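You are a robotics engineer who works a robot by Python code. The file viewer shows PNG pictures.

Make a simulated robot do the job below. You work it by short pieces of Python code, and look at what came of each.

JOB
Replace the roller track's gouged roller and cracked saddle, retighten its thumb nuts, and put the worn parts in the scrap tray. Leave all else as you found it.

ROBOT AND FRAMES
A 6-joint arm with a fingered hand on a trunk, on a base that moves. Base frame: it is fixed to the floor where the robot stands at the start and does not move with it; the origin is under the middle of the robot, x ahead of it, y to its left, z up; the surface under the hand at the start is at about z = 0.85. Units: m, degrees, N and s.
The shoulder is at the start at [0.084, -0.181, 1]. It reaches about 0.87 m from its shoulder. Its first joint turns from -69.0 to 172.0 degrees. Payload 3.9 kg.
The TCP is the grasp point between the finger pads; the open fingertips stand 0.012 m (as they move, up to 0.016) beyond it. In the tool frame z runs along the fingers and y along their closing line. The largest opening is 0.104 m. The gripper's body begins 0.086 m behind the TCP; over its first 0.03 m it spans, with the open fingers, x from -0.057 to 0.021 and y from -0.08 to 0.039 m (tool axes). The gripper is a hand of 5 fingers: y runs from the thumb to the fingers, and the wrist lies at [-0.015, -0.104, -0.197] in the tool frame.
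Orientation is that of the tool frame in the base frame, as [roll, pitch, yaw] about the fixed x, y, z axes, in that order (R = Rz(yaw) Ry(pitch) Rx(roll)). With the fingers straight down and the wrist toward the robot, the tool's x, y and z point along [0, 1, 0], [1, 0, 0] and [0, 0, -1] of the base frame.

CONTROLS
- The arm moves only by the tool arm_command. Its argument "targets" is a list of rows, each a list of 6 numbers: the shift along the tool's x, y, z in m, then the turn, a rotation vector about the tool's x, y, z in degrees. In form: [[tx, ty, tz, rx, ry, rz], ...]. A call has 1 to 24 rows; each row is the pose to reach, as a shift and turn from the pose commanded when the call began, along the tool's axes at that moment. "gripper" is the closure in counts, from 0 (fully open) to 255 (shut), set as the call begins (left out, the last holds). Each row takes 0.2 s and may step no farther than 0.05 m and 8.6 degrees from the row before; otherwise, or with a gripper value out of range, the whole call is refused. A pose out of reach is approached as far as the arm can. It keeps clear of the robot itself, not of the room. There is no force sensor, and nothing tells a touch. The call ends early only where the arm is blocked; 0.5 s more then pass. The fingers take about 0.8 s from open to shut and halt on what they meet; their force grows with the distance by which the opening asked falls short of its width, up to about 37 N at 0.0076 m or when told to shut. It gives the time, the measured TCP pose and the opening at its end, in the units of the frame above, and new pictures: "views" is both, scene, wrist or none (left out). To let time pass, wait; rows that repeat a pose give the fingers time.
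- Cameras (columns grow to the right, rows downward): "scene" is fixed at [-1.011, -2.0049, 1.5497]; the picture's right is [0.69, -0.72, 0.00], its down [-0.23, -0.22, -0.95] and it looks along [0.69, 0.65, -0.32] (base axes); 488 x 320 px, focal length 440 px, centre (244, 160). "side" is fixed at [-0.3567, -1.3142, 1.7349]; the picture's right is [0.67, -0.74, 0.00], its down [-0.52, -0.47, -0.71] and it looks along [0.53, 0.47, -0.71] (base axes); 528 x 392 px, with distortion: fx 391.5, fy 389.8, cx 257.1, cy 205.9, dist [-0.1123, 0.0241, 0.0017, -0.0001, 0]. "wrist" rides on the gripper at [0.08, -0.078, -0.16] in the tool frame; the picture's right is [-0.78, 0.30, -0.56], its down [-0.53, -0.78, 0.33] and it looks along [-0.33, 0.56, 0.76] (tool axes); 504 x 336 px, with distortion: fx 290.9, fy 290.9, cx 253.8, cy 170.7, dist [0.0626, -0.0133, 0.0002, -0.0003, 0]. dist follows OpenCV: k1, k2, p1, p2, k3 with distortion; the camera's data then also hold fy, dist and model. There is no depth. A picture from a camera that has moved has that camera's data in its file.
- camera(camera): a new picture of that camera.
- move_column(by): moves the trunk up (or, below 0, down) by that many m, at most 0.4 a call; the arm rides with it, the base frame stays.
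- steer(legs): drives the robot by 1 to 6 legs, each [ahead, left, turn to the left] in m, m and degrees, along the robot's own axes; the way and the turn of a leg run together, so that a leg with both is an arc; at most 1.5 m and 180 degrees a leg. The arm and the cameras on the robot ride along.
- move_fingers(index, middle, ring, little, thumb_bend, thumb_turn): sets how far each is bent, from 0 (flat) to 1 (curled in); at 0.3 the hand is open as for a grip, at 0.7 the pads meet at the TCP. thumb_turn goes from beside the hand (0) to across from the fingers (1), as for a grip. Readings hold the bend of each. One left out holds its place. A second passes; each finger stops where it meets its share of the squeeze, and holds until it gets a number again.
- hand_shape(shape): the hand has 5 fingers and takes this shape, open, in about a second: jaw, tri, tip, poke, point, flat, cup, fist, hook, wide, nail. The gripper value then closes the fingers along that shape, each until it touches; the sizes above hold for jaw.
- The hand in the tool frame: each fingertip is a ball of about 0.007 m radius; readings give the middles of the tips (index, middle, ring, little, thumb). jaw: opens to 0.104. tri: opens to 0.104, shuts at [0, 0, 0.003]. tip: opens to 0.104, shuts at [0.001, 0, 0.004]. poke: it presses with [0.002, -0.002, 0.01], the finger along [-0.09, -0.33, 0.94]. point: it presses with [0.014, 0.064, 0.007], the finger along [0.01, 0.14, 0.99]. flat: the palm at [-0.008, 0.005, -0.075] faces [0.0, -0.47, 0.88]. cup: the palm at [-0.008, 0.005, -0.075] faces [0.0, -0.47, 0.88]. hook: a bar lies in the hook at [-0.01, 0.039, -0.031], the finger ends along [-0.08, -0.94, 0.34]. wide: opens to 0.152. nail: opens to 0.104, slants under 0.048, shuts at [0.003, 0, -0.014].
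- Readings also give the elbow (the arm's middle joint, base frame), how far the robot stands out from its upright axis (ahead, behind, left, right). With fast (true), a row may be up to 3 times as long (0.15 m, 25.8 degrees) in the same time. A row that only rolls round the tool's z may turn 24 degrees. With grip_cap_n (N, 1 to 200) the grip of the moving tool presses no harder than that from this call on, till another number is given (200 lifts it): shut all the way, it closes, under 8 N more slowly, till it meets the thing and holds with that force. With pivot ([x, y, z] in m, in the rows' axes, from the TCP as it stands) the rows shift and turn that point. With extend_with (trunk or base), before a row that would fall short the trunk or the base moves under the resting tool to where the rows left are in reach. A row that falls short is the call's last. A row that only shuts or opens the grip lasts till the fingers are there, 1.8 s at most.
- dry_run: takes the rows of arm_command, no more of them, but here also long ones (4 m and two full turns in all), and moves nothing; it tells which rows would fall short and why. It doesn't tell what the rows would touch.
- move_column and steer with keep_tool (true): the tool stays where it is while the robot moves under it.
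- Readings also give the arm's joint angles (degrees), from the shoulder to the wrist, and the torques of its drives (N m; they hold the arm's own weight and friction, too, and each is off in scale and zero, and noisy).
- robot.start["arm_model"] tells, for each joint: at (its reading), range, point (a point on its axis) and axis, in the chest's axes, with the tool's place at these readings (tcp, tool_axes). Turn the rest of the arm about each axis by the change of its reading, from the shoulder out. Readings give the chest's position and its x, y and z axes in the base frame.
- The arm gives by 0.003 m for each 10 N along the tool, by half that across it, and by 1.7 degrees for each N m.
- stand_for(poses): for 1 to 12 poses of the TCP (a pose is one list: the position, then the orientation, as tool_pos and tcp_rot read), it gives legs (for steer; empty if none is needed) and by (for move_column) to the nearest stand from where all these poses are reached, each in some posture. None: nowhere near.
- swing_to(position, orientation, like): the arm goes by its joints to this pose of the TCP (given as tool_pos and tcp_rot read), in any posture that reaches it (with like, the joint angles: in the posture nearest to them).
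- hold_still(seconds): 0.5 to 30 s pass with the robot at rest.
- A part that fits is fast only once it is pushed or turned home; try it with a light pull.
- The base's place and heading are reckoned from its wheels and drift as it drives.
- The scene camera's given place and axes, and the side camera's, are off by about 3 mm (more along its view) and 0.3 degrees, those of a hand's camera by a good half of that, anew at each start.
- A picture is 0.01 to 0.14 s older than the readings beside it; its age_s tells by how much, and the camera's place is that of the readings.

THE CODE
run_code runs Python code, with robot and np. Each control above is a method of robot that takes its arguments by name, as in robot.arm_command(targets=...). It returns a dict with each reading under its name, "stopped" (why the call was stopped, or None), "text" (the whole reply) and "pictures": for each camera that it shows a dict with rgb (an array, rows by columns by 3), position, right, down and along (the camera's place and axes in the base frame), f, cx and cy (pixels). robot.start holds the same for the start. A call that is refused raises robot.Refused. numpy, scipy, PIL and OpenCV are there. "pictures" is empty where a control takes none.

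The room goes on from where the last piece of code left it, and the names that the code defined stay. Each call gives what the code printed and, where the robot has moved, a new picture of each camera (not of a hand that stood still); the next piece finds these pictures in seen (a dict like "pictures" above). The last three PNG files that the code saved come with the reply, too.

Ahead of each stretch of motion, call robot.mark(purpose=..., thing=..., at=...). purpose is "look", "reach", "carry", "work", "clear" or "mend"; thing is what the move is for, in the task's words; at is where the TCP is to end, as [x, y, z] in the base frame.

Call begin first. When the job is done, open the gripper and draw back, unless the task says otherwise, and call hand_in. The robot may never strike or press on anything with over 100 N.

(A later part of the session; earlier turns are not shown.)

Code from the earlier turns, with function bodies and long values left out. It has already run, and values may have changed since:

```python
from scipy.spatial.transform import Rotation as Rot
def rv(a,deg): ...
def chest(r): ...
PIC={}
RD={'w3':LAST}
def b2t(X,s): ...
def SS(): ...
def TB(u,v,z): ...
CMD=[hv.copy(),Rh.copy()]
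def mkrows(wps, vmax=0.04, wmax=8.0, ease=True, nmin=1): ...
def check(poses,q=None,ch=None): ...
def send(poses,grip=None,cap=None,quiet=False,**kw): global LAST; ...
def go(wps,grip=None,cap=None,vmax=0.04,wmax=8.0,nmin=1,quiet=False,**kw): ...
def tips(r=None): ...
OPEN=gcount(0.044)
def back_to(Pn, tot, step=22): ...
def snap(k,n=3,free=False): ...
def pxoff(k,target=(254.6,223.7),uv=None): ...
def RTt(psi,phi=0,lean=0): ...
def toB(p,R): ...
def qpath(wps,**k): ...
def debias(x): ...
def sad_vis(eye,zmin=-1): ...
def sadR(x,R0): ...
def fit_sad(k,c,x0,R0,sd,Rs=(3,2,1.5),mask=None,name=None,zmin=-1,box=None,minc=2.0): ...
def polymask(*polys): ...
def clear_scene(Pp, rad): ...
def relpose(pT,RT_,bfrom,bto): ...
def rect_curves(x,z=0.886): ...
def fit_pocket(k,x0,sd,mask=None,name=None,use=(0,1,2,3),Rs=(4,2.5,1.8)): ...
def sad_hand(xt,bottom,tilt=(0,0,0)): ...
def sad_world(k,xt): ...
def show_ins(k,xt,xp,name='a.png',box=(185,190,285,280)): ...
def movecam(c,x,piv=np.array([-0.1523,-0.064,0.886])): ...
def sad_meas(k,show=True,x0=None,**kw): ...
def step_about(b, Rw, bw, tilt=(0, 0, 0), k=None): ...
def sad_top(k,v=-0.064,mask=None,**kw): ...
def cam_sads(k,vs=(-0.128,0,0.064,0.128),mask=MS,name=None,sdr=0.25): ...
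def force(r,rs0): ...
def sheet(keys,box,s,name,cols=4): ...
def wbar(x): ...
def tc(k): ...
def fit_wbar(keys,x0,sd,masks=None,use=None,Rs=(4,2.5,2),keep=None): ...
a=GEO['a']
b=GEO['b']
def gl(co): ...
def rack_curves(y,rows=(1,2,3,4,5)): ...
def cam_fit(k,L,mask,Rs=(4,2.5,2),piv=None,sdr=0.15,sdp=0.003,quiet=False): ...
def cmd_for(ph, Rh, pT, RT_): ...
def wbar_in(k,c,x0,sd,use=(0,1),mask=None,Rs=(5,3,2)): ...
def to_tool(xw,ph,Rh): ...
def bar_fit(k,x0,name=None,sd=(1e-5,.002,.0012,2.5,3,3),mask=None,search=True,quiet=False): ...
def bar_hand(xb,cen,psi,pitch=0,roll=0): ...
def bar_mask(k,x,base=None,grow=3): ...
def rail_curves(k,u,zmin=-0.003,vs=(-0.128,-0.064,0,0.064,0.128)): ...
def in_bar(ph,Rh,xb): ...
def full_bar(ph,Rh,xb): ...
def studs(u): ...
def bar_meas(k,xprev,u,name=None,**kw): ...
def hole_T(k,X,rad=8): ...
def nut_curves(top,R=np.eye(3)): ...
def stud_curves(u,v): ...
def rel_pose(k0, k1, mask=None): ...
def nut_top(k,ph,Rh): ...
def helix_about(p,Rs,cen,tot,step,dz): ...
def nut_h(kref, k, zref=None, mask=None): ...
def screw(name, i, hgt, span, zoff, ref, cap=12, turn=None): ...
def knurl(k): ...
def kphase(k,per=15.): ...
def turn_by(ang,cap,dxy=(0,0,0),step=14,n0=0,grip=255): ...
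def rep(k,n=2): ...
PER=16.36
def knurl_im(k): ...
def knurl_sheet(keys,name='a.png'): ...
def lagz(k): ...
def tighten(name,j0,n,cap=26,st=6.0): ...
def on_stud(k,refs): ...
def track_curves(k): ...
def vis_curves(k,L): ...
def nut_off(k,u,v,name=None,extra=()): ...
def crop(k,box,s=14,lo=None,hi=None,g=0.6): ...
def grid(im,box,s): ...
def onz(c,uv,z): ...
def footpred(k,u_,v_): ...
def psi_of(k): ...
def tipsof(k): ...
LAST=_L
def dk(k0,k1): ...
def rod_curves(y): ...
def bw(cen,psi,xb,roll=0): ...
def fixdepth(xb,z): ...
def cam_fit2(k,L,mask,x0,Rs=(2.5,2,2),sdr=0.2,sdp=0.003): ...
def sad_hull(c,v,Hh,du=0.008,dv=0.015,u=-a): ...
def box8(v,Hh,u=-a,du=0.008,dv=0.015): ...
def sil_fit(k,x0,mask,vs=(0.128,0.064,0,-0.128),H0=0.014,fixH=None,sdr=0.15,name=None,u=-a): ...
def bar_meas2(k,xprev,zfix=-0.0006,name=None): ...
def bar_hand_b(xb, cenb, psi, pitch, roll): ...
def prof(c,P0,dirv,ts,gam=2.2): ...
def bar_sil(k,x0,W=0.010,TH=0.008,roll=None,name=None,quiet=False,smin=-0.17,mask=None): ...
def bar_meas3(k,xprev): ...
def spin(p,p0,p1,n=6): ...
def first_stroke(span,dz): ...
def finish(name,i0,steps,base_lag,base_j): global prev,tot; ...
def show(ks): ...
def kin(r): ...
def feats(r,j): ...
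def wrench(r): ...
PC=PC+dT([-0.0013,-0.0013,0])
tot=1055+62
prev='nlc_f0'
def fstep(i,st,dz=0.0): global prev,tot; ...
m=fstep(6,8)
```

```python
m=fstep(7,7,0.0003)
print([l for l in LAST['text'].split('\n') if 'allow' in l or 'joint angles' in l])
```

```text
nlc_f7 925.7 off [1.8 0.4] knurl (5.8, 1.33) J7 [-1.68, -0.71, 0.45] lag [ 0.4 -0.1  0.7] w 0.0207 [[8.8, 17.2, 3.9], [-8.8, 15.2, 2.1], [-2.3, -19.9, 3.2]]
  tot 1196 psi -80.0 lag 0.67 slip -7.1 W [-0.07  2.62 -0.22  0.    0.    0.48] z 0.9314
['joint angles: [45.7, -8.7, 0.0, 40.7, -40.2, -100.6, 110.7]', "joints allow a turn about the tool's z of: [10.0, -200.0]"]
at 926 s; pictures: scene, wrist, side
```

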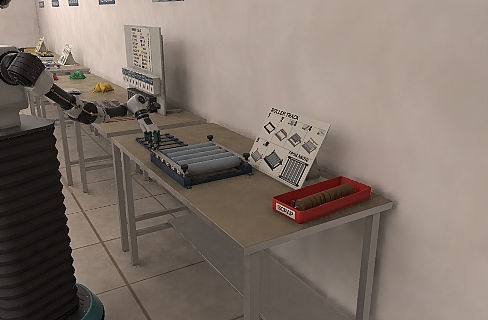

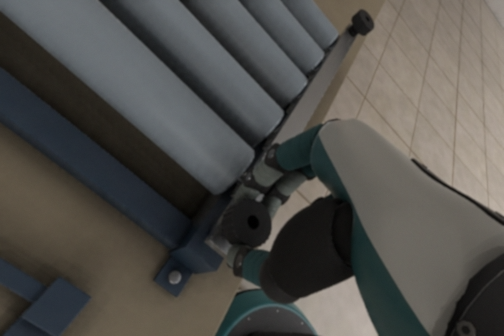

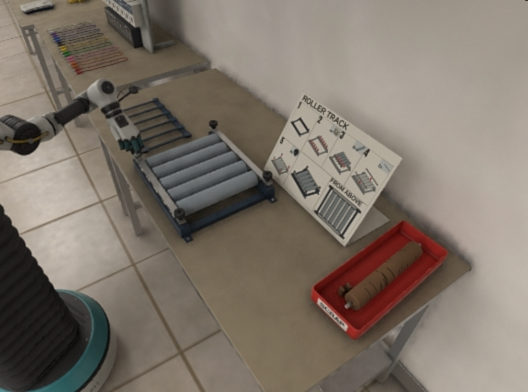

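```python
import re
for nm in sorted(set(k.split('_f')[0] for k in PIC if re.match(r'.*_f\d+$',k))):
    ks=sorted([k for k in PIC if re.match(nm+r'_f\d+$',k)],key=lambda s:int(s.split('_f')[1]))
    print(nm)
    for i,k in enumerate(ks):
        try:
            r=RD[k];print('  ',k,'psi',psi_of(k),'slip',dk(ks[i-1],k) if i else None,'kn',kphase(k,PER),'off',np.round(pxoff(k),1),'Mz',round(wrench(r)[0][5],2),'lag',lagz(k),'thumb',np.round(tips(r)[2]*1e3,1))
        except Exception as e: print('  ',k,'ERR',e)
print(PER)
```

```text
flc
   flc_f0 psi 60.0 slip None kn (6.5, 3.03) off [-0.3 -0.3] Mz 0.05 lag 0.11 thumb [ -1.5 -20.8   3.3]
   flc_f1 psi 35.0 slip -2.6 kn (3.9, 2.18) off [-0.1 -0.3] Mz 0.31 lag 0.44 thumb [ -1.6 -20.2   2.4]
   flc_f2 psi 28.0 slip -0.6 kn (3.3, 2.14) off [ 0.  -0.3] Mz 0.34 lag 0.83 thumb [ -1.4 -19.8   2.3]
   flc_f3 psi 20.0 slip 0.3 kn (3.6, 1.76) off [-0.4 -0.4] Mz 0.51 lag 0.8 thumb [ -1.4 -19.8   2.3]
   flc_f4 psi 12.0 slip -1.3 kn (2.3, 1.39) off [-2.1 -0.7] Mz 0.07 lag 0.84 thumb [14.8 -6.6 -2. ]
nlc
   nlc_f0 psi -2.0 slip None kn (-4.7, 1.15) off [-0.8  1.1] Mz 0.06 lag -0.08 thumb [  0.5 -19.9   3.6]
   nlc_f1 psi -26.0 slip -4.1 kn (7.6, 1.05) off [-0.8  0.9] Mz 0.21 lag 0.02 thumb [  0.5 -19.9   3.6]
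   nlc_f2 psi -42.0 slip -2.8 kn (4.8, 0.95) off [-1.3  0.9] Mz 0.16 lag 0.34 thumb [ -1.3 -19.8   2.8]
   nlc_f3 psi -50.0 slip -1.4 kn (3.4, 0.78) off [-1.7  1. ] Mz 0.28 lag 0.3 thumb [ -0.9 -19.4   3.1]
   nlc_f4 psi -57.0 slip -0.7 kn (2.7, 1.06) off [-1.2  0.9] Mz 0.31 lag 0.6 thumb [ -1.1 -20.4   3.2]
   nlc_f5 psi -65.0 slip -1.6 kn (1.1, 0.88) off [-1.3  0.9] Mz 0.41 lag 0.66 thumb [ -0.9 -20.2   1.8]
   nlc_f6 psi -74.0 slip -4.6 kn (-3.5, 1.37) off [1.6 0.4] Mz 0.36 lag 0.22 thumb [  1.  -20.9   3.6]
   nlc_f7 psi -80.0 slip -7.1 kn (5.8, 1.33) off [1.8 0.4] Mz 0.48 lag 0.67 thumb [ -2.3 -19.9   3.2]
nrc
   nrc_f0 psi -21.0 slip None kn (1.2, 1.16) off [-1.4 -0.1] Mz -0.0 lag -0.19 thumb [  0.4 -21.1   3.2]
   nrc_f1 psi -46.0 slip -2.2 kn (-1.0, 0.99) off [-1.7  0.2] Mz 0.12 lag 0.03 thumb [ -1.2 -20.1   3.3]
   nrc_f2 psi -62.0 slip -2.9 kn (-3.9, 1.03) off [-1.8  0.4] Mz 0.18 lag 0.16 thumb [ -1.2 -20.1   3.3]
   nrc_f3 psi -74.0 slip -1.0 kn (-4.9, 0.96) off [-2.1  0.7] Mz 0.25 lag 0.23 thumb [ -1.7 -20.    3.6]
   nrc_f4 psi -81.0 slip 0.7 kn (-4.2, 1.77) off [-1.5  0.8] Mz 0.31 lag 0.67 thumb [ -0.6 -19.6   3.6]
   nrc_f5 psi -89.0 slip -2.0 kn (-6.2, 1.85) off [-1.5  0.7] Mz 0.34 lag 0.63 thumb [ -1.7 -20.1   3.6]
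   nrc_f6 psi -97.0 slip -4.1 kn (6.1, 2.19) off [-1.3  0.7] Mz 0.38 lag 0.5 thumb [ -1.7 -20.1   3.6]
   nrc_f7 psi -103.0 slip -0.4 kn (5.7, 2.49) off [-1.2  0.7] Mz 0.46 lag 1.1 thumb [ -1.7 -20.5   1.9]
   nrc_f8 psi -108.0 slip -1.8 kn (3.9, 2.78) off [-1.1  0.8] Mz 0.5 lag 1.09 thumb [ -2.  -19.3   2.8]
16.36
at 926 s; pictures: none, as the robot has not moved
```

```python
m=fstep(8,6)
print([l for l in LAST['text'].split('\n') if 'allow' in l or 'joint angles' in l])
```

```text
nlc_f8 926.4 off [1.  0.7] knurl (0.3, 1.65) J7 [-1.47, -0.65, 0.33] lag [ 0.2 -0.   0.5] w 0.0207 [[10.1, 16.6, 3.6], [-8.7, 17.2, 2.3], [1.3, -20.2, 2.5]]
  tot 1202 psi -86.0 lag 0.52 slip -5.5 W [ 0.6   3.71  2.13  0.   -0.    0.32] z 0.9309
['joint angles: [49.6, -8.3, 0.0, 33.7, -37.8, -101.6, 117.9]', "joints allow a turn about the tool's z of: [10.0, -210.0]"]
at 926 s; pictures: scene, wrist, side
```

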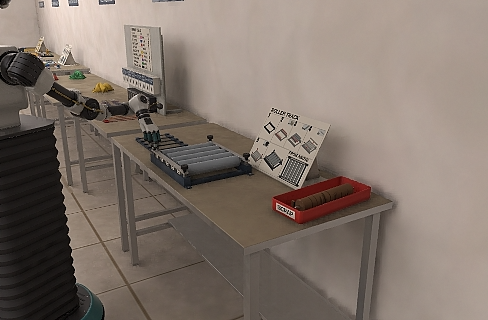

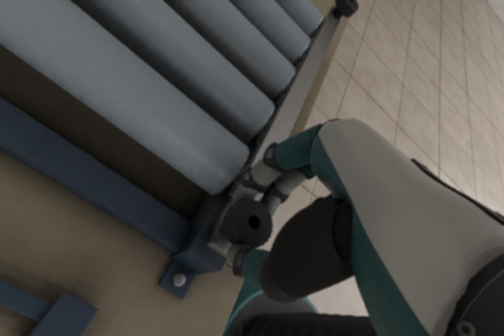

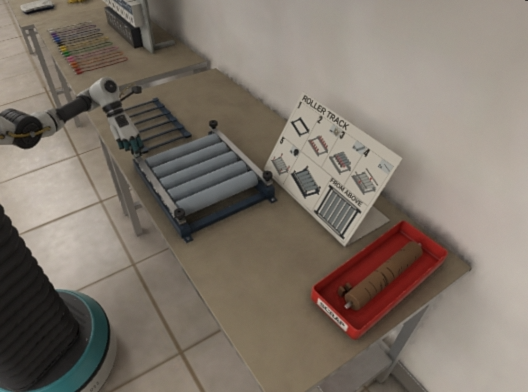

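```python
print('cmd',CMD[0],'PC',PC,'tool',LAST['tool_pos'])
back_to(np.r_[PC[:2],0.9320],40);snap('nlc_u7',2,True)
print('start',np.round(pxoff('nlc_u7'),1),LAST['tool_pos'],psi_of('nlc_u7'),kphase('nlc_u7',PER),np.round(wrench(LAST)[0],2))
```

```text
cmd [ 0.1611 -0.3008  0.9306] PC [ 0.1621 -0.299   0.9343] tool [0.1639, -0.2984, 0.9309]
start [0.2 1.2] [0.1632, -0.2976, 0.9324] -47.0 (6.3, 1.04) [-0.43 -0.89 -1.06 -0.01  0.    0.05]
at 929 s; pictures: scene, wrist, side
```

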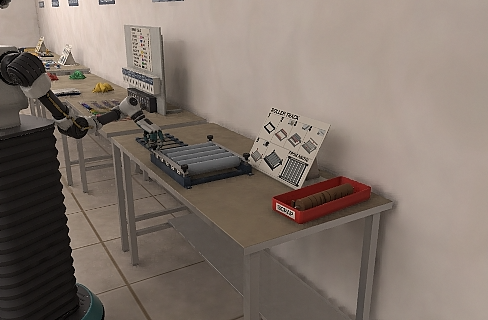

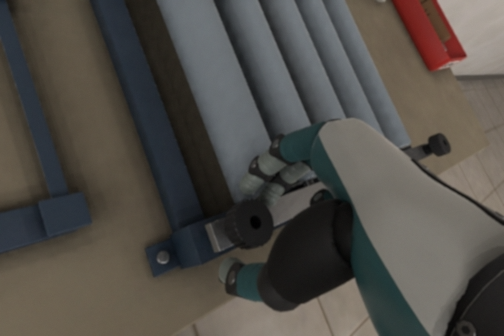

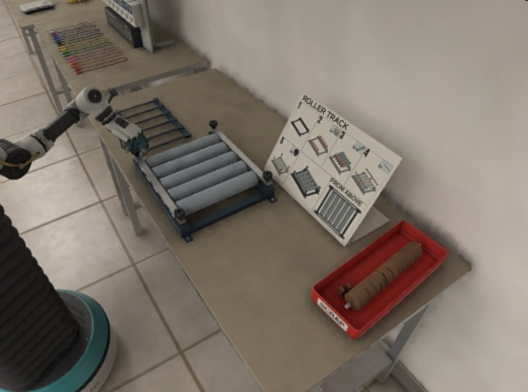

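```python
CAPF=28
def fstep(i,st,dz=0.0,n0=0,recentre=True):
    global tot,prev
    o_=pxoff(prev);dxy=(CMD[1]@np.array([np.clip(o_[0]+0.8,-1.0,1.0)*0.5e-3,0,0]) if recentre else 0)+np.array([0,0,dz])
    turn_by(-st,CAPF,dxy=dxy,step=8.3,n0=n0);tot+=st;k='nlc_f%d'%i;rep(k)
    w=wrench(LAST)[0];print('  tot',tot,'psi',psi_of(k),'lag',lagz(k),'slip',dk(prev,k),'W',np.round(w,2),'z',LAST['tool_pos'][2]);prev=k
    return w[5]
prev='nlc_u7';tot=0
m=fstep(9,12,n0=1)
```

```text
nlc_f9 931.5 off [-1.9  1.5] knurl (-6.8, 1.03) J7 [-1.72, -1.23, -0.03] lag [ 0.3 -0.1  0.2] w 0.021 [[9.3, 18.1, 4.2], [-9.1, 19.5, 2.8], [-3.9, -19.0, 2.1]]
  tot 12 psi -59.0 lag 0.26 slip 3.3 W [-5.79 -0.9  -3.13 -0.01  0.01  0.15] z 0.934
at 932 s; pictures: scene, wrist, side
```

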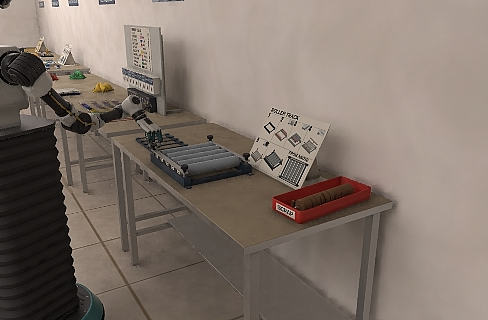

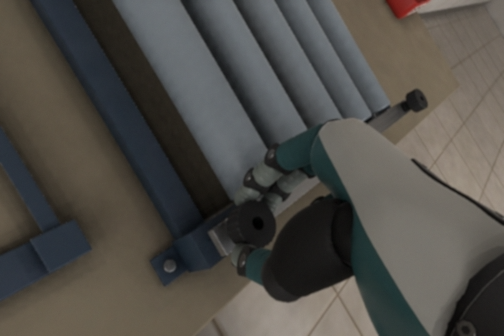

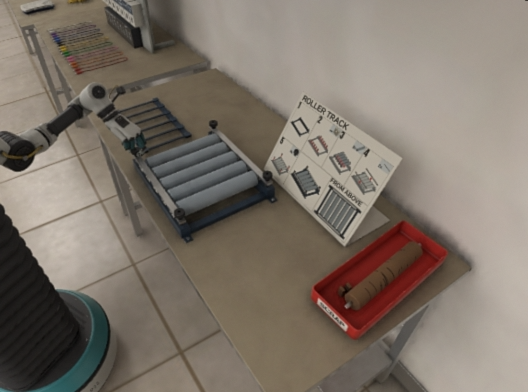

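```python
m=fstep(10,8,recentre=False)
```

```text
nlc_f10 932.4 off [-2.2  1.5] knurl (3.3, 1.15) J7 [-1.73, -1.63, 0.12] lag [ 0.1 -0.2  0.6] w 0.0206 [[9.6, 17.0, 3.7], [-9.1, 19.5, 2.8], [-6.4, -18.6, 1.7]]
  tot 20 psi -66.0 lag 0.63 slip -6.3 W [-6.18  0.9  -2.89  0.    0.01  0.35] z 0.9341
at 932 s; pictures: scene, wrist, side
```

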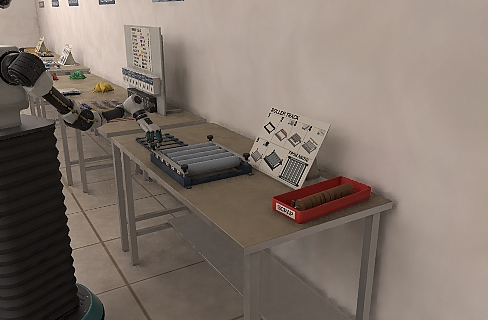

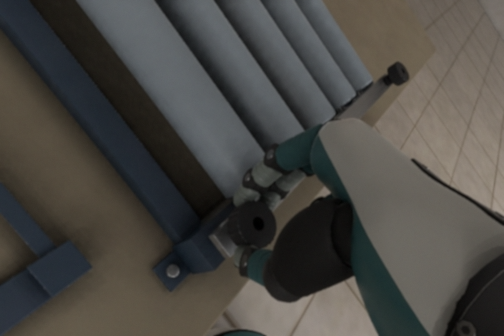

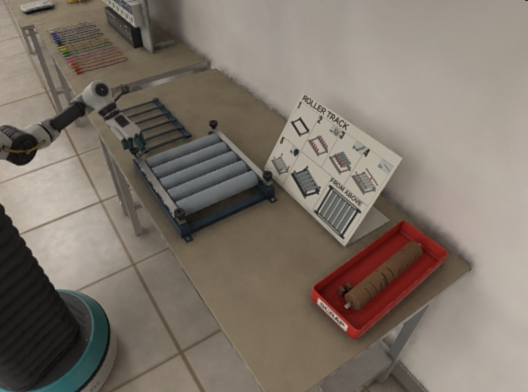

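```python
m=fstep(11,7,recentre=False)
print([l for l in LAST['text'].split('\n') if 'allow' in l or 'joint angles' in l or 'bend' in l])
```

```text
nlc_f11 933.4 off [-1.9  1.6] knurl (-0.7, 0.99) J7 [-1.68, -1.69, 0.24] lag [0.2 0.  0.8] w 0.0196 [[10.0, 16.0, 4.2], [-9.7, 19.4, 2.9], [-4.6, -17.8, 2.0]]
  tot 27 psi -73.0 lag 0.83 slip -4.0 W [-5.33  2.   -2.42  0.01  0.01  0.45] z 0.9341
['bend: [0.63, 0.61, 1.0, 1.0, 0.62, 1.0]', 'joint angles: [43.2, -9.1, 0.0, 45.3, -42.4, -98.2, 103.4]', "joints allow a turn about the tool's z of: [20.0, -190.0]"]
at 933 s; pictures: scene, wrist, side
```

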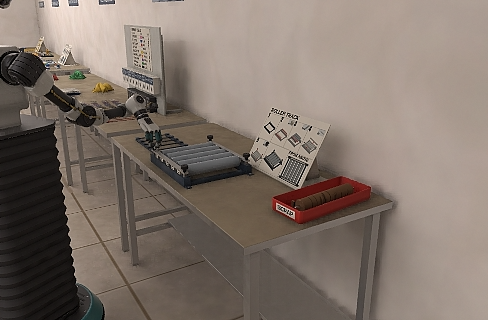

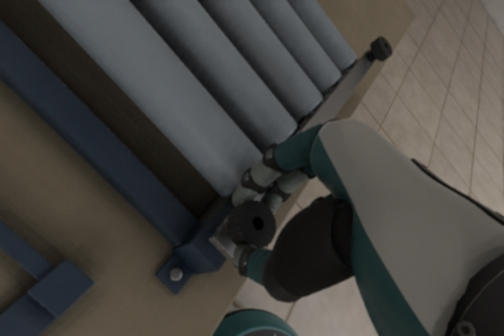

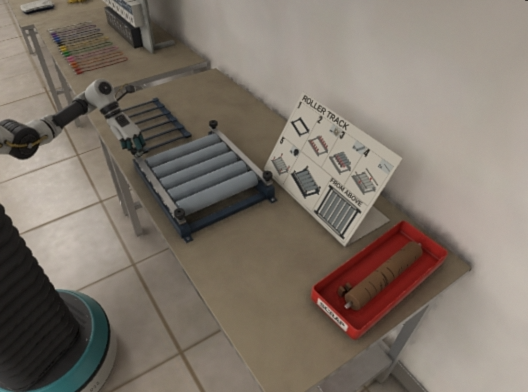

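```python
m=fstep(12,7,recentre=False)
print([l for l in LAST['text'].split('\n') if 'allow' in l or 'joint angles' in l or 'bend' in l])
```

```text
nlc_f12 934.1 off [-1.5  1.8] knurl (-1.7, 1.22) J7 [-1.11, -1.71, 0.35] lag [ 0.2 -0.3  1.3] w 0.0194 [[11.5, 16.6, 4.2], [-10.5, 20.5, 2.7], [-4.3, -18.2, 2.5]]
  tot 34 psi -80.0 lag 1.32 slip -1.0 W [-5.16  0.12 -1.75  0.   -0.    0.63] z 0.9341
['bend: [0.62, 0.61, 1.0, 1.0, 0.62, 1.0]', 'joint angles: [46.2, -8.9, 0.0, 40.1, -40.5, -100.1, 110.6]', "joints allow a turn about the tool's z of: [10.0, -200.0]"]
at 934 s; pictures: scene, wrist, side
```

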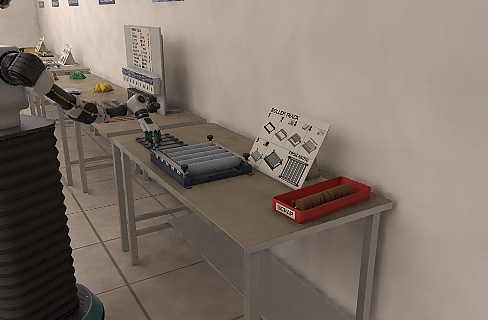

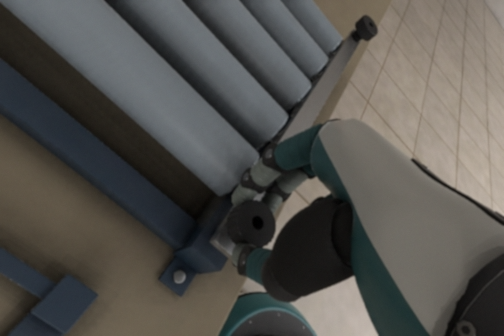

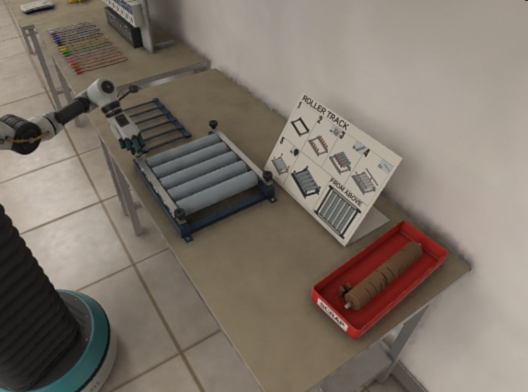

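```python
p0=CMD[0].copy();R0c=CMD[1].copy()
print(p0,b2t(p0,SS()),chest(LAST))
for du,dv,z,ps in [(-0.08,0.0,1.06,-70),(-0.10,0.02,1.05,-60),(-0.12,0.0,1.03,-60),(-0.06,0.0,1.08,-70)]:
    wp=[(p0+[0,0,0.05],R0c),(TB(-a+du,b+dv,z),RTt(ps))]
    try:
        qs=qpath(wp);print(du,dv,z,ps,np.round(qs[-1],0),check(mkrows(wp)),wp[-1][0])
    except Exception as e: print('ERR',e)
print(np.round(Rot.from_matrix(RTt(-81)@R0c.T).as_rotvec(degrees=True),1))
```

```text
[ 0.1625 -0.2988  0.9319] [-0.1537  0.1767  0.9319] (array([-0.4559, -0.1539,  1.3502]), array([[ 0.9857, -0.1684,  0.0035],
       [ 0.1684,  0.9857, -0.0014],
       [-0.0032,  0.002 ,  1.    ]]))
-0.08 0.0 1.06 -70 [  31.  -19.    0.   90.  -57. -108.   64.] {'margin': 4.5, 'elbow': 0.042, 'err': 0.0, 'q': [31.0, -19.0, 90.0, -57.0, -108.0, 64.0]} [ 0.0875 -0.2756  1.06  ]
-0.1 0.02 1.05 -60 [  26.  -24.    0.   94.  -59. -101.   55.] {'margin': -0.8, 'elbow': 0.08, 'err': 0.0, 'q': [26.0, -24.0, 94.0, -59.0, -101.0, 55.0]} [ 0.0739 -0.2508  1.05  ]
-0.12 0.0 1.03 -60 [ 20. -24.   0.  99. -59. -99.  54.] {'margin': -1.2, 'elbow': 0.091, 'err': 0.0, 'q': [20.0, -24.0, 99.0, -59.0, -99.0, 54.0]} [ 0.0491 -0.2644  1.03  ]
-0.06 0.0 1.08 -70 [  35.  -16.    0.   86.  -55. -110.   63.] {'margin': 4.9, 'elbow': 0.019, 'err': 0.0, 'q': [35.0, -16.0, 86.0, -55.0, -110.0, 63.0]} [ 0.1067 -0.2812  1.08  ]
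[ 0.   0.  16.3]
at 934 s; pictures: none, as the robot has not moved
```

```python
for du,dv,z,ps in [(-0.08,0.0,1.05,-80),(-0.07,0.0,1.06,-80),(-0.05,0.0,1.08,-80),(-0.10,0.0,1.04,-80),(-0.08,0.0,1.05,-70)]:
    wp=[(p0+[0,0,0.05],R0c),toB(np.array([-a+du,b+dv,z]),RTt(ps))]
    qs=qpath(wp);print(du,dv,z,ps,np.round(qs[-1],0),check(mkrows(wp)),wp[-1][0],np.round(Rot.from_matrix(wp[-1][1]@R0c.T).as_rotvec(degrees=True),1))
```

```text
-0.08 0.0 1.05 -80 [  37.  -16.    0.   76.  -55. -121.   91.] {'margin': -5.7, 'elbow': 0.014, 'err': 0.0, 'q': [37.0, -16.0, 76.0, -55.0, -121.0, 91.0]} [ 0.0875 -0.2756  1.05  ] [0. 0. 1.]
-0.07 0.0 1.06 -80 [  39.  -15.    0.   74.  -54. -121.   90.] {'margin': -6.2, 'elbow': 0.004, 'err': 0.0, 'q': [39.0, -15.0, 74.0, -54.0, -121.0, 90.0]} [ 0.0971 -0.2784  1.06  ] [0. 0. 1.]
-0.05 0.0 1.08 -80 [  44.  -13.    0.   71.  -52. -122.   90.] {'margin': -7.0, 'elbow': -0.015, 'err': 0.0, 'q': [44.0, -13.0, 71.0, -52.0, -122.0, 90.0]} [ 0.1163 -0.284   1.08  ] [0. 0. 1.]
-0.1 0.0 1.04 -80 [  34.  -18.    0.   80.  -57. -120.   90.] {'margin': -5.3, 'elbow': 0.033, 'err': 0.0, 'q': [34.0, -18.0, 80.0, -57.0, -120.0, 90.0]} [ 0.0683 -0.27    1.04  ] [0. 0. 1.]
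-0.08 0.0 1.05 -70 [  34.  -17.    0.   81.  -57. -115.   81.] {'margin': -0.4, 'elbow': 0.026, 'err': 0.0, 'q': [34.0, -17.0, 81.0, -57.0, -115.0, 81.0]} [ 0.0875 -0.2756  1.05  ] [ 0.  0. 11.]
at 934 s; pictures: none, as the robot has not moved
```

```python
for du,dv,z,ps in [(-0.04,0.0,1.08,-60),(-0.05,0.0,1.08,-60),(-0.05,-0.02,1.08,-60),(-0.04,0.0,1.10,-55),(-0.06,-0.03,1.08,-60),(-0.03,0.0,1.10,-55),(-0.06,-0.05,1.09,-60)]:
    wp=[(p0+[0,0,0.045],rv([0,0,1],4)@R0c),toB(np.array([-a+du,b+dv,z]),RTt(ps))]
    print(du,dv,z,ps,check(mkrows(wp)),wp[-1][0])
```

```text
-0.04 0.0 1.08 -60 {'margin': 3.0, 'elbow': -0.003, 'err': 0.0, 'q': [40.0, -14.0, 79.0, -53.0, -112.0, 71.0]} [ 0.1259 -0.2868  1.08  ]
-0.05 0.0 1.08 -60 {'margin': 2.6, 'elbow': 0.005, 'err': 0.0, 'q': [38.0, -15.0, 81.0, -54.0, -112.0, 70.0]} [ 0.1163 -0.284   1.08  ]
-0.05 -0.02 1.08 -60 {'margin': 2.0, 'elbow': -0.005, 'err': 0.0, 'q': [37.0, -13.0, 84.0, -53.0, -113.0, 68.0]} [ 0.1107 -0.3032  1.08  ]
-0.04 0.0 1.1 -55 {'margin': 3.2, 'elbow': -0.003, 'err': 0.0, 'q': [40.0, -14.0, 82.0, -53.0, -112.0, 64.0]} [ 0.1259 -0.2868  1.1   ]
-0.06 -0.03 1.08 -60 {'margin': 1.3, 'elbow': -0.002, 'err': 0.0, 'q': [35.0, -13.0, 88.0, -53.0, -114.0, 66.0]} [ 0.0982 -0.31    1.08  ]
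-0.03 0.0 1.1 -55 {'margin': 3.7, 'elbow': -0.011, 'err': 0.0, 'q': [42.0, -13.0, 80.0, -51.0, -111.0, 65.0]} [ 0.1355 -0.2897  1.1   ]
-0.06 -0.05 1.09 -60 {'margin': -0.5, 'elbow': -0.017, 'err': 0.0, 'q': [35.0, -10.0, 91.0, -52.0, -116.0, 64.0]} [ 0.0926 -0.3292  1.09  ]
at 934 s; pictures: none, as the robot has not moved
```

```python
pe,Re=toB(np.array([-a-0.04,b,1.08]),RTt(-60))
robot.mark(purpose='clear',thing='near left thumb nut',at=[float(x) for x in pe])
rows=[(p0.copy(),R0c.copy())]+mkrows([(p0+[0,0,0.045],rv([0,0,1],4)@R0c)],0.02)
print(check(rows))
send(rows,grip=OPEN,quiet=True);snap('nlc_o',3,True)
r=go([(pe,Re)],grip=0,vmax=0.035)
snap('end',4,True)
```

```text
{'margin': 9.5, 'elbow': -0.043, 'err': 0.0, 'q': [45.0, -9.0, 50.0, -43.0, -105.0, 102.0]}
t 937.6 stop None dp mm [ 2.1 -0.2  1.9] dr [ 0.3  0.4 -0.1] w 0.104 at [-0.1902  0.1784  1.0819]
at 938 s; pictures: scene, wrist, side
```

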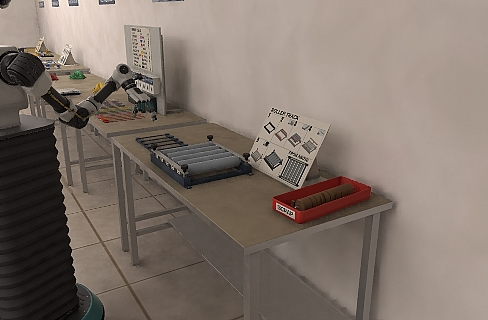

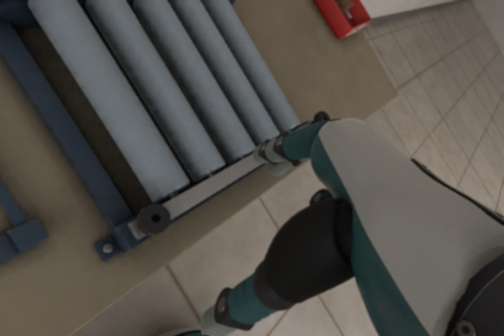

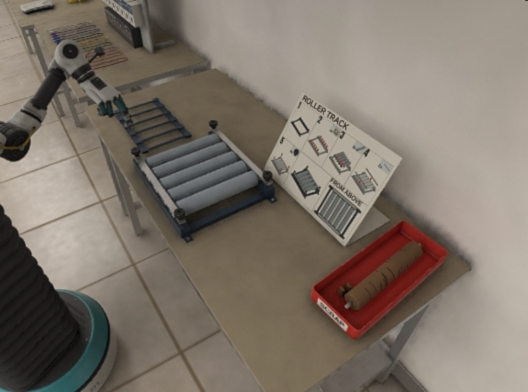

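```python
from PIL import Image
def avg(cam,n=8): return np.mean([robot.camera(camera=cam)['pictures'][cam]['rgb'].astype(float) for i in range(n)],0).round().astype(np.uint8)
s1=avg('side');c1=avg('scene');s0=robot.start['pictures']['side']['rgb'];c0=robot.start['pictures']['scene']['rgb']
def cr(im,box,k): return np.array(Image.fromarray(im).crop(box).resize(((box[2]-box[0])*k,(box[3]-box[1])*k),Image.LANCZOS))
Image.fromarray(np.vstack([cr(s0,(100,80,470,350),3),cr(s1,(100,80,470,350),3)])).save('final_side.png')
Image.fromarray(np.vstack([cr(c0,(60,20,400,240),3),cr(c1,(60,20,400,240),3)])).save('final_scene.png')
Image.fromarray(np.hstack([cr(s1,(120,110,290,250),5),cr(PIC['nlc_o']['rgb'],(100,100,336,333),3)[:700].tolist() and np.pad(cr(PIC['nlc_o']['rgb'],(100,100,336,333),3),((0,1),(0,0),(0,0)))])).save('final_track.png')
```

```text
at 938 s; pictures: final_side.png, final_scene.png, final_track.png
```

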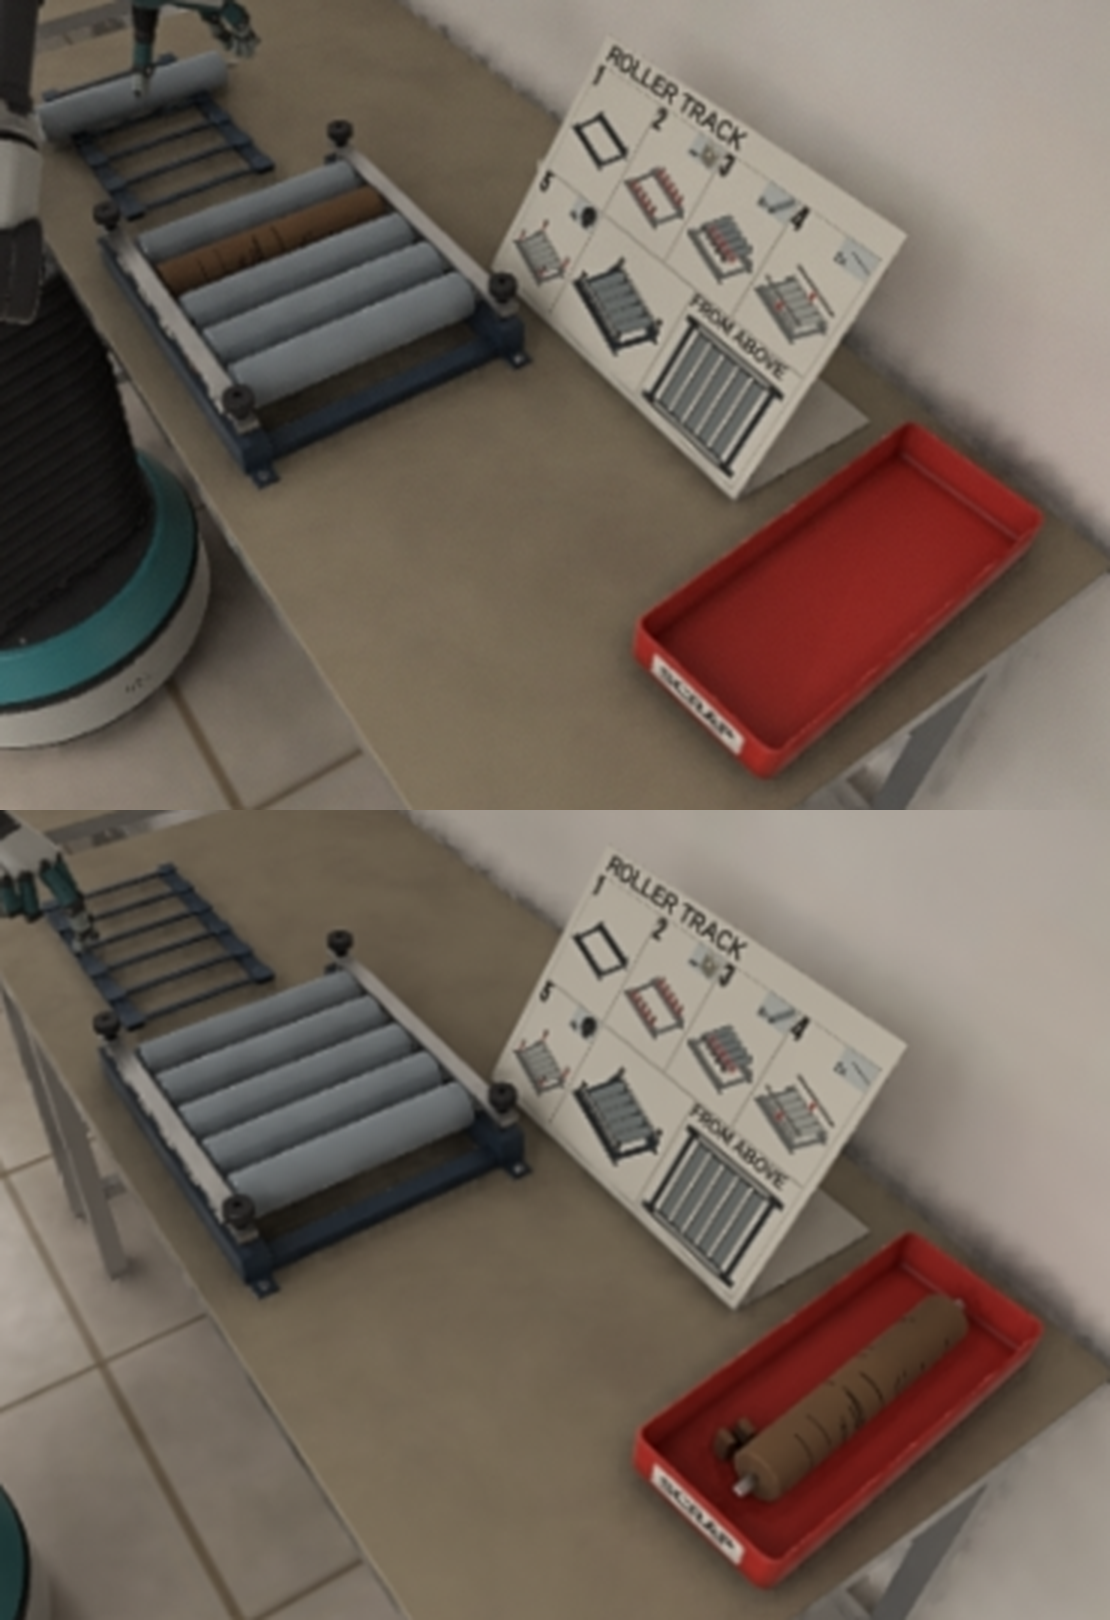

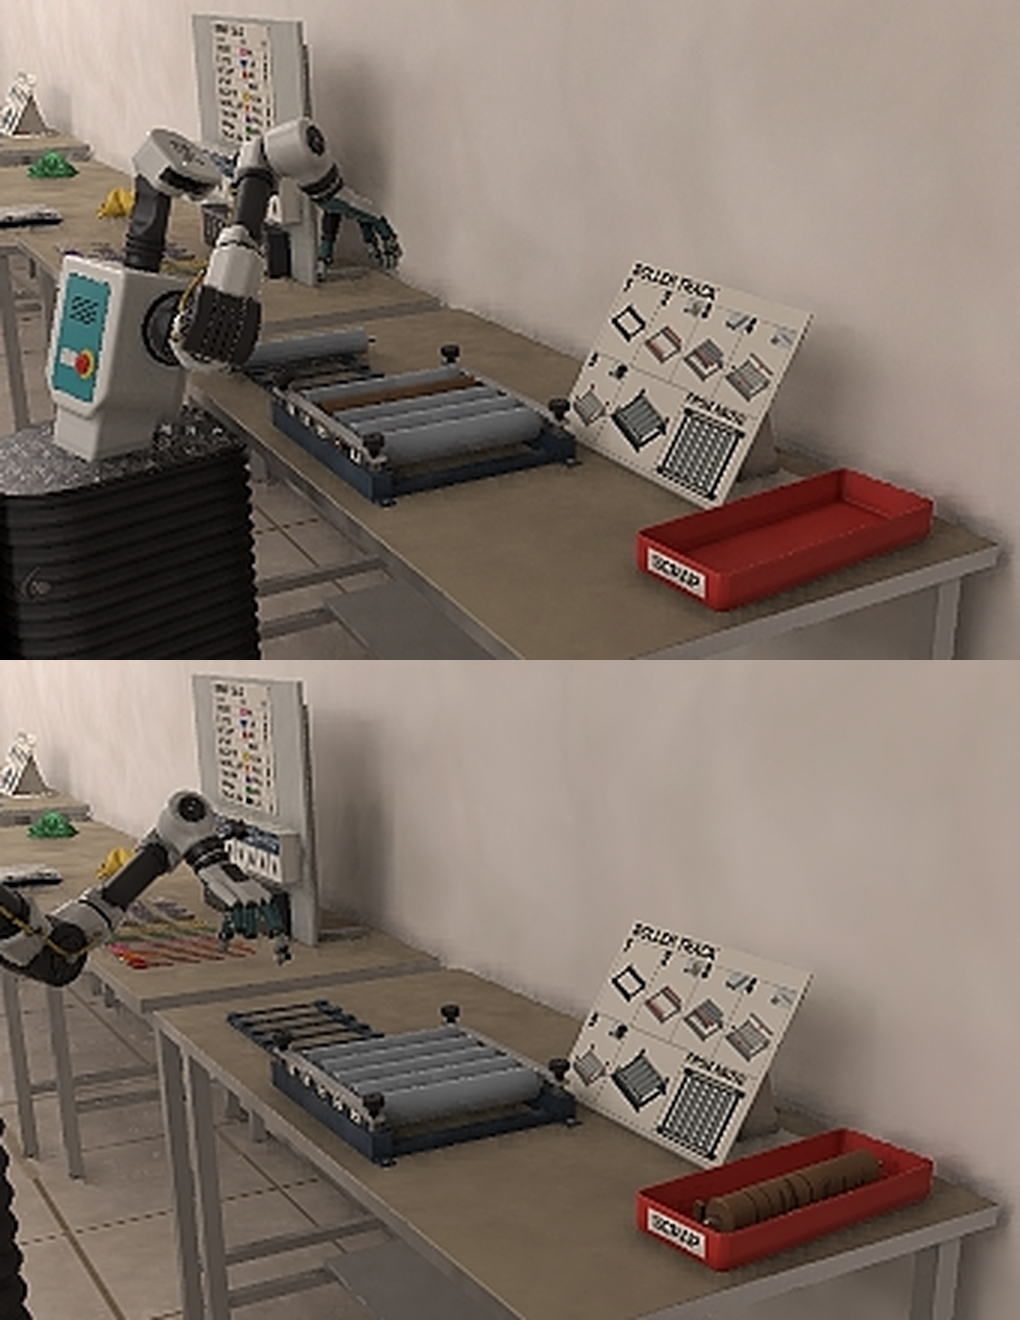

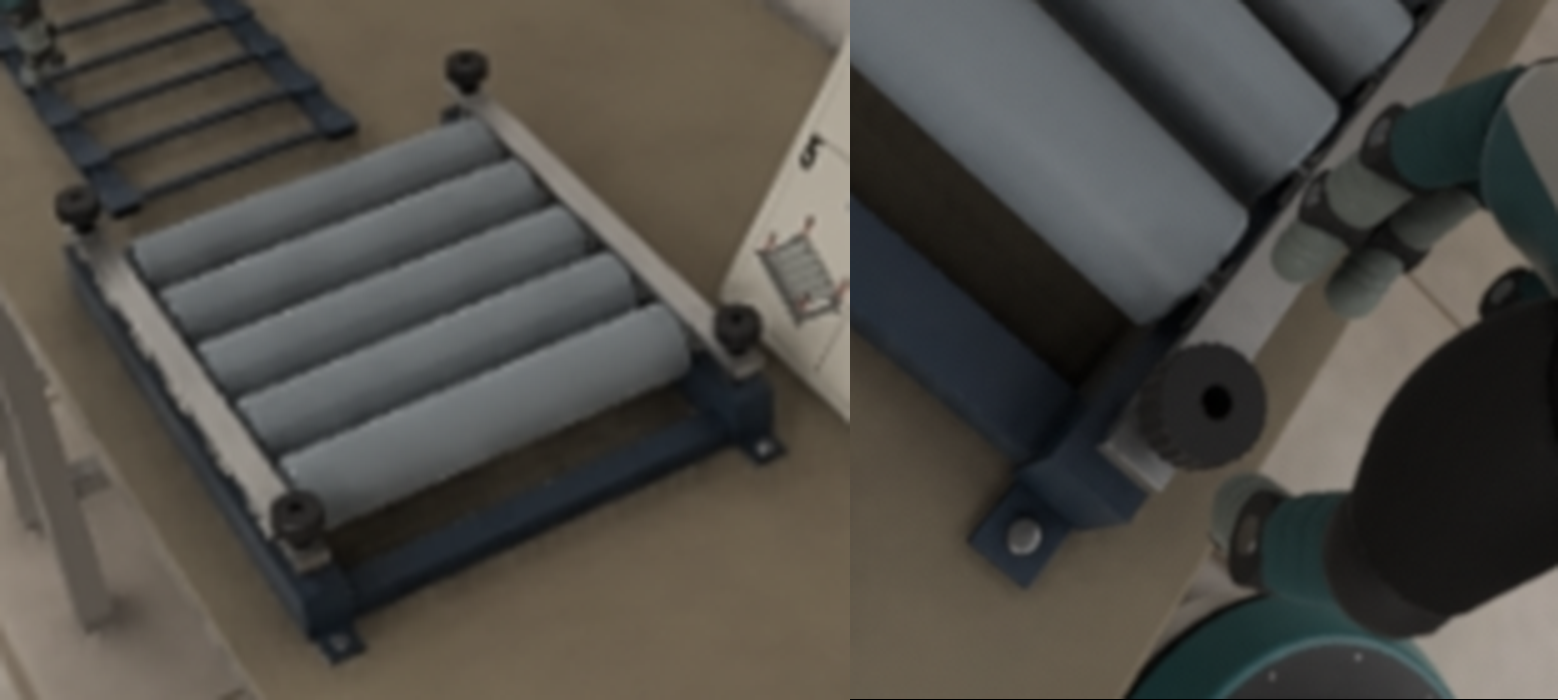

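```python
import cv2
g0=cv2.cvtColor(s0,cv2.COLOR_RGB2GRAY).astype(np.float32);g1=cv2.cvtColor(s1,cv2.COLOR_RGB2GRAY).astype(np.float32)
def shift(u,v,r=7,k=10):
    A=cv2.resize(g0[v-r:v+r+1,u-r:u+r+1],None,fx=k,fy=k,interpolation=cv2.INTER_CUBIC);B=cv2.resize(g1[v-r-3:v+r+4,u-r-3:u+r+4],None,fx=k,fy=k,interpolation=cv2.INTER_CUBIC)
    m=cv2.matchTemplate(B,A,cv2.TM_CCOEFF_NORMED);_,mx,_,l=cv2.minMaxLoc(m);return (l[0]/k-3,l[1]/k-3,round(mx,3))
for n,(u,v) in dict(NL=(135,151),FL=(213,124),FR=(267,176),NR=(179,214),foot=(187,238),tray=(354,333),sheet=(330,115),rack=(188,135)).items(): print(n,shift(u,v))
```

```text
NL (0.0, 0.0, 0.994)
FL (0.0, -0.10000000000000009, 0.992)
FR (-0.10000000000000009, 0.0, 0.995)
NR (0.0, 0.10000000000000009, 0.982)
foot (0.10000000000000009, 0.0, 0.998)
tray (-0.10000000000000009, 0.0, 0.99)
sheet (0.0, 0.0, 0.994)
rack (0.0, -0.10000000000000009, 0.996)
at 938 s; pictures: none, as the robot has not moved
```

Request:
hand_in()

```text
Handed in.
```

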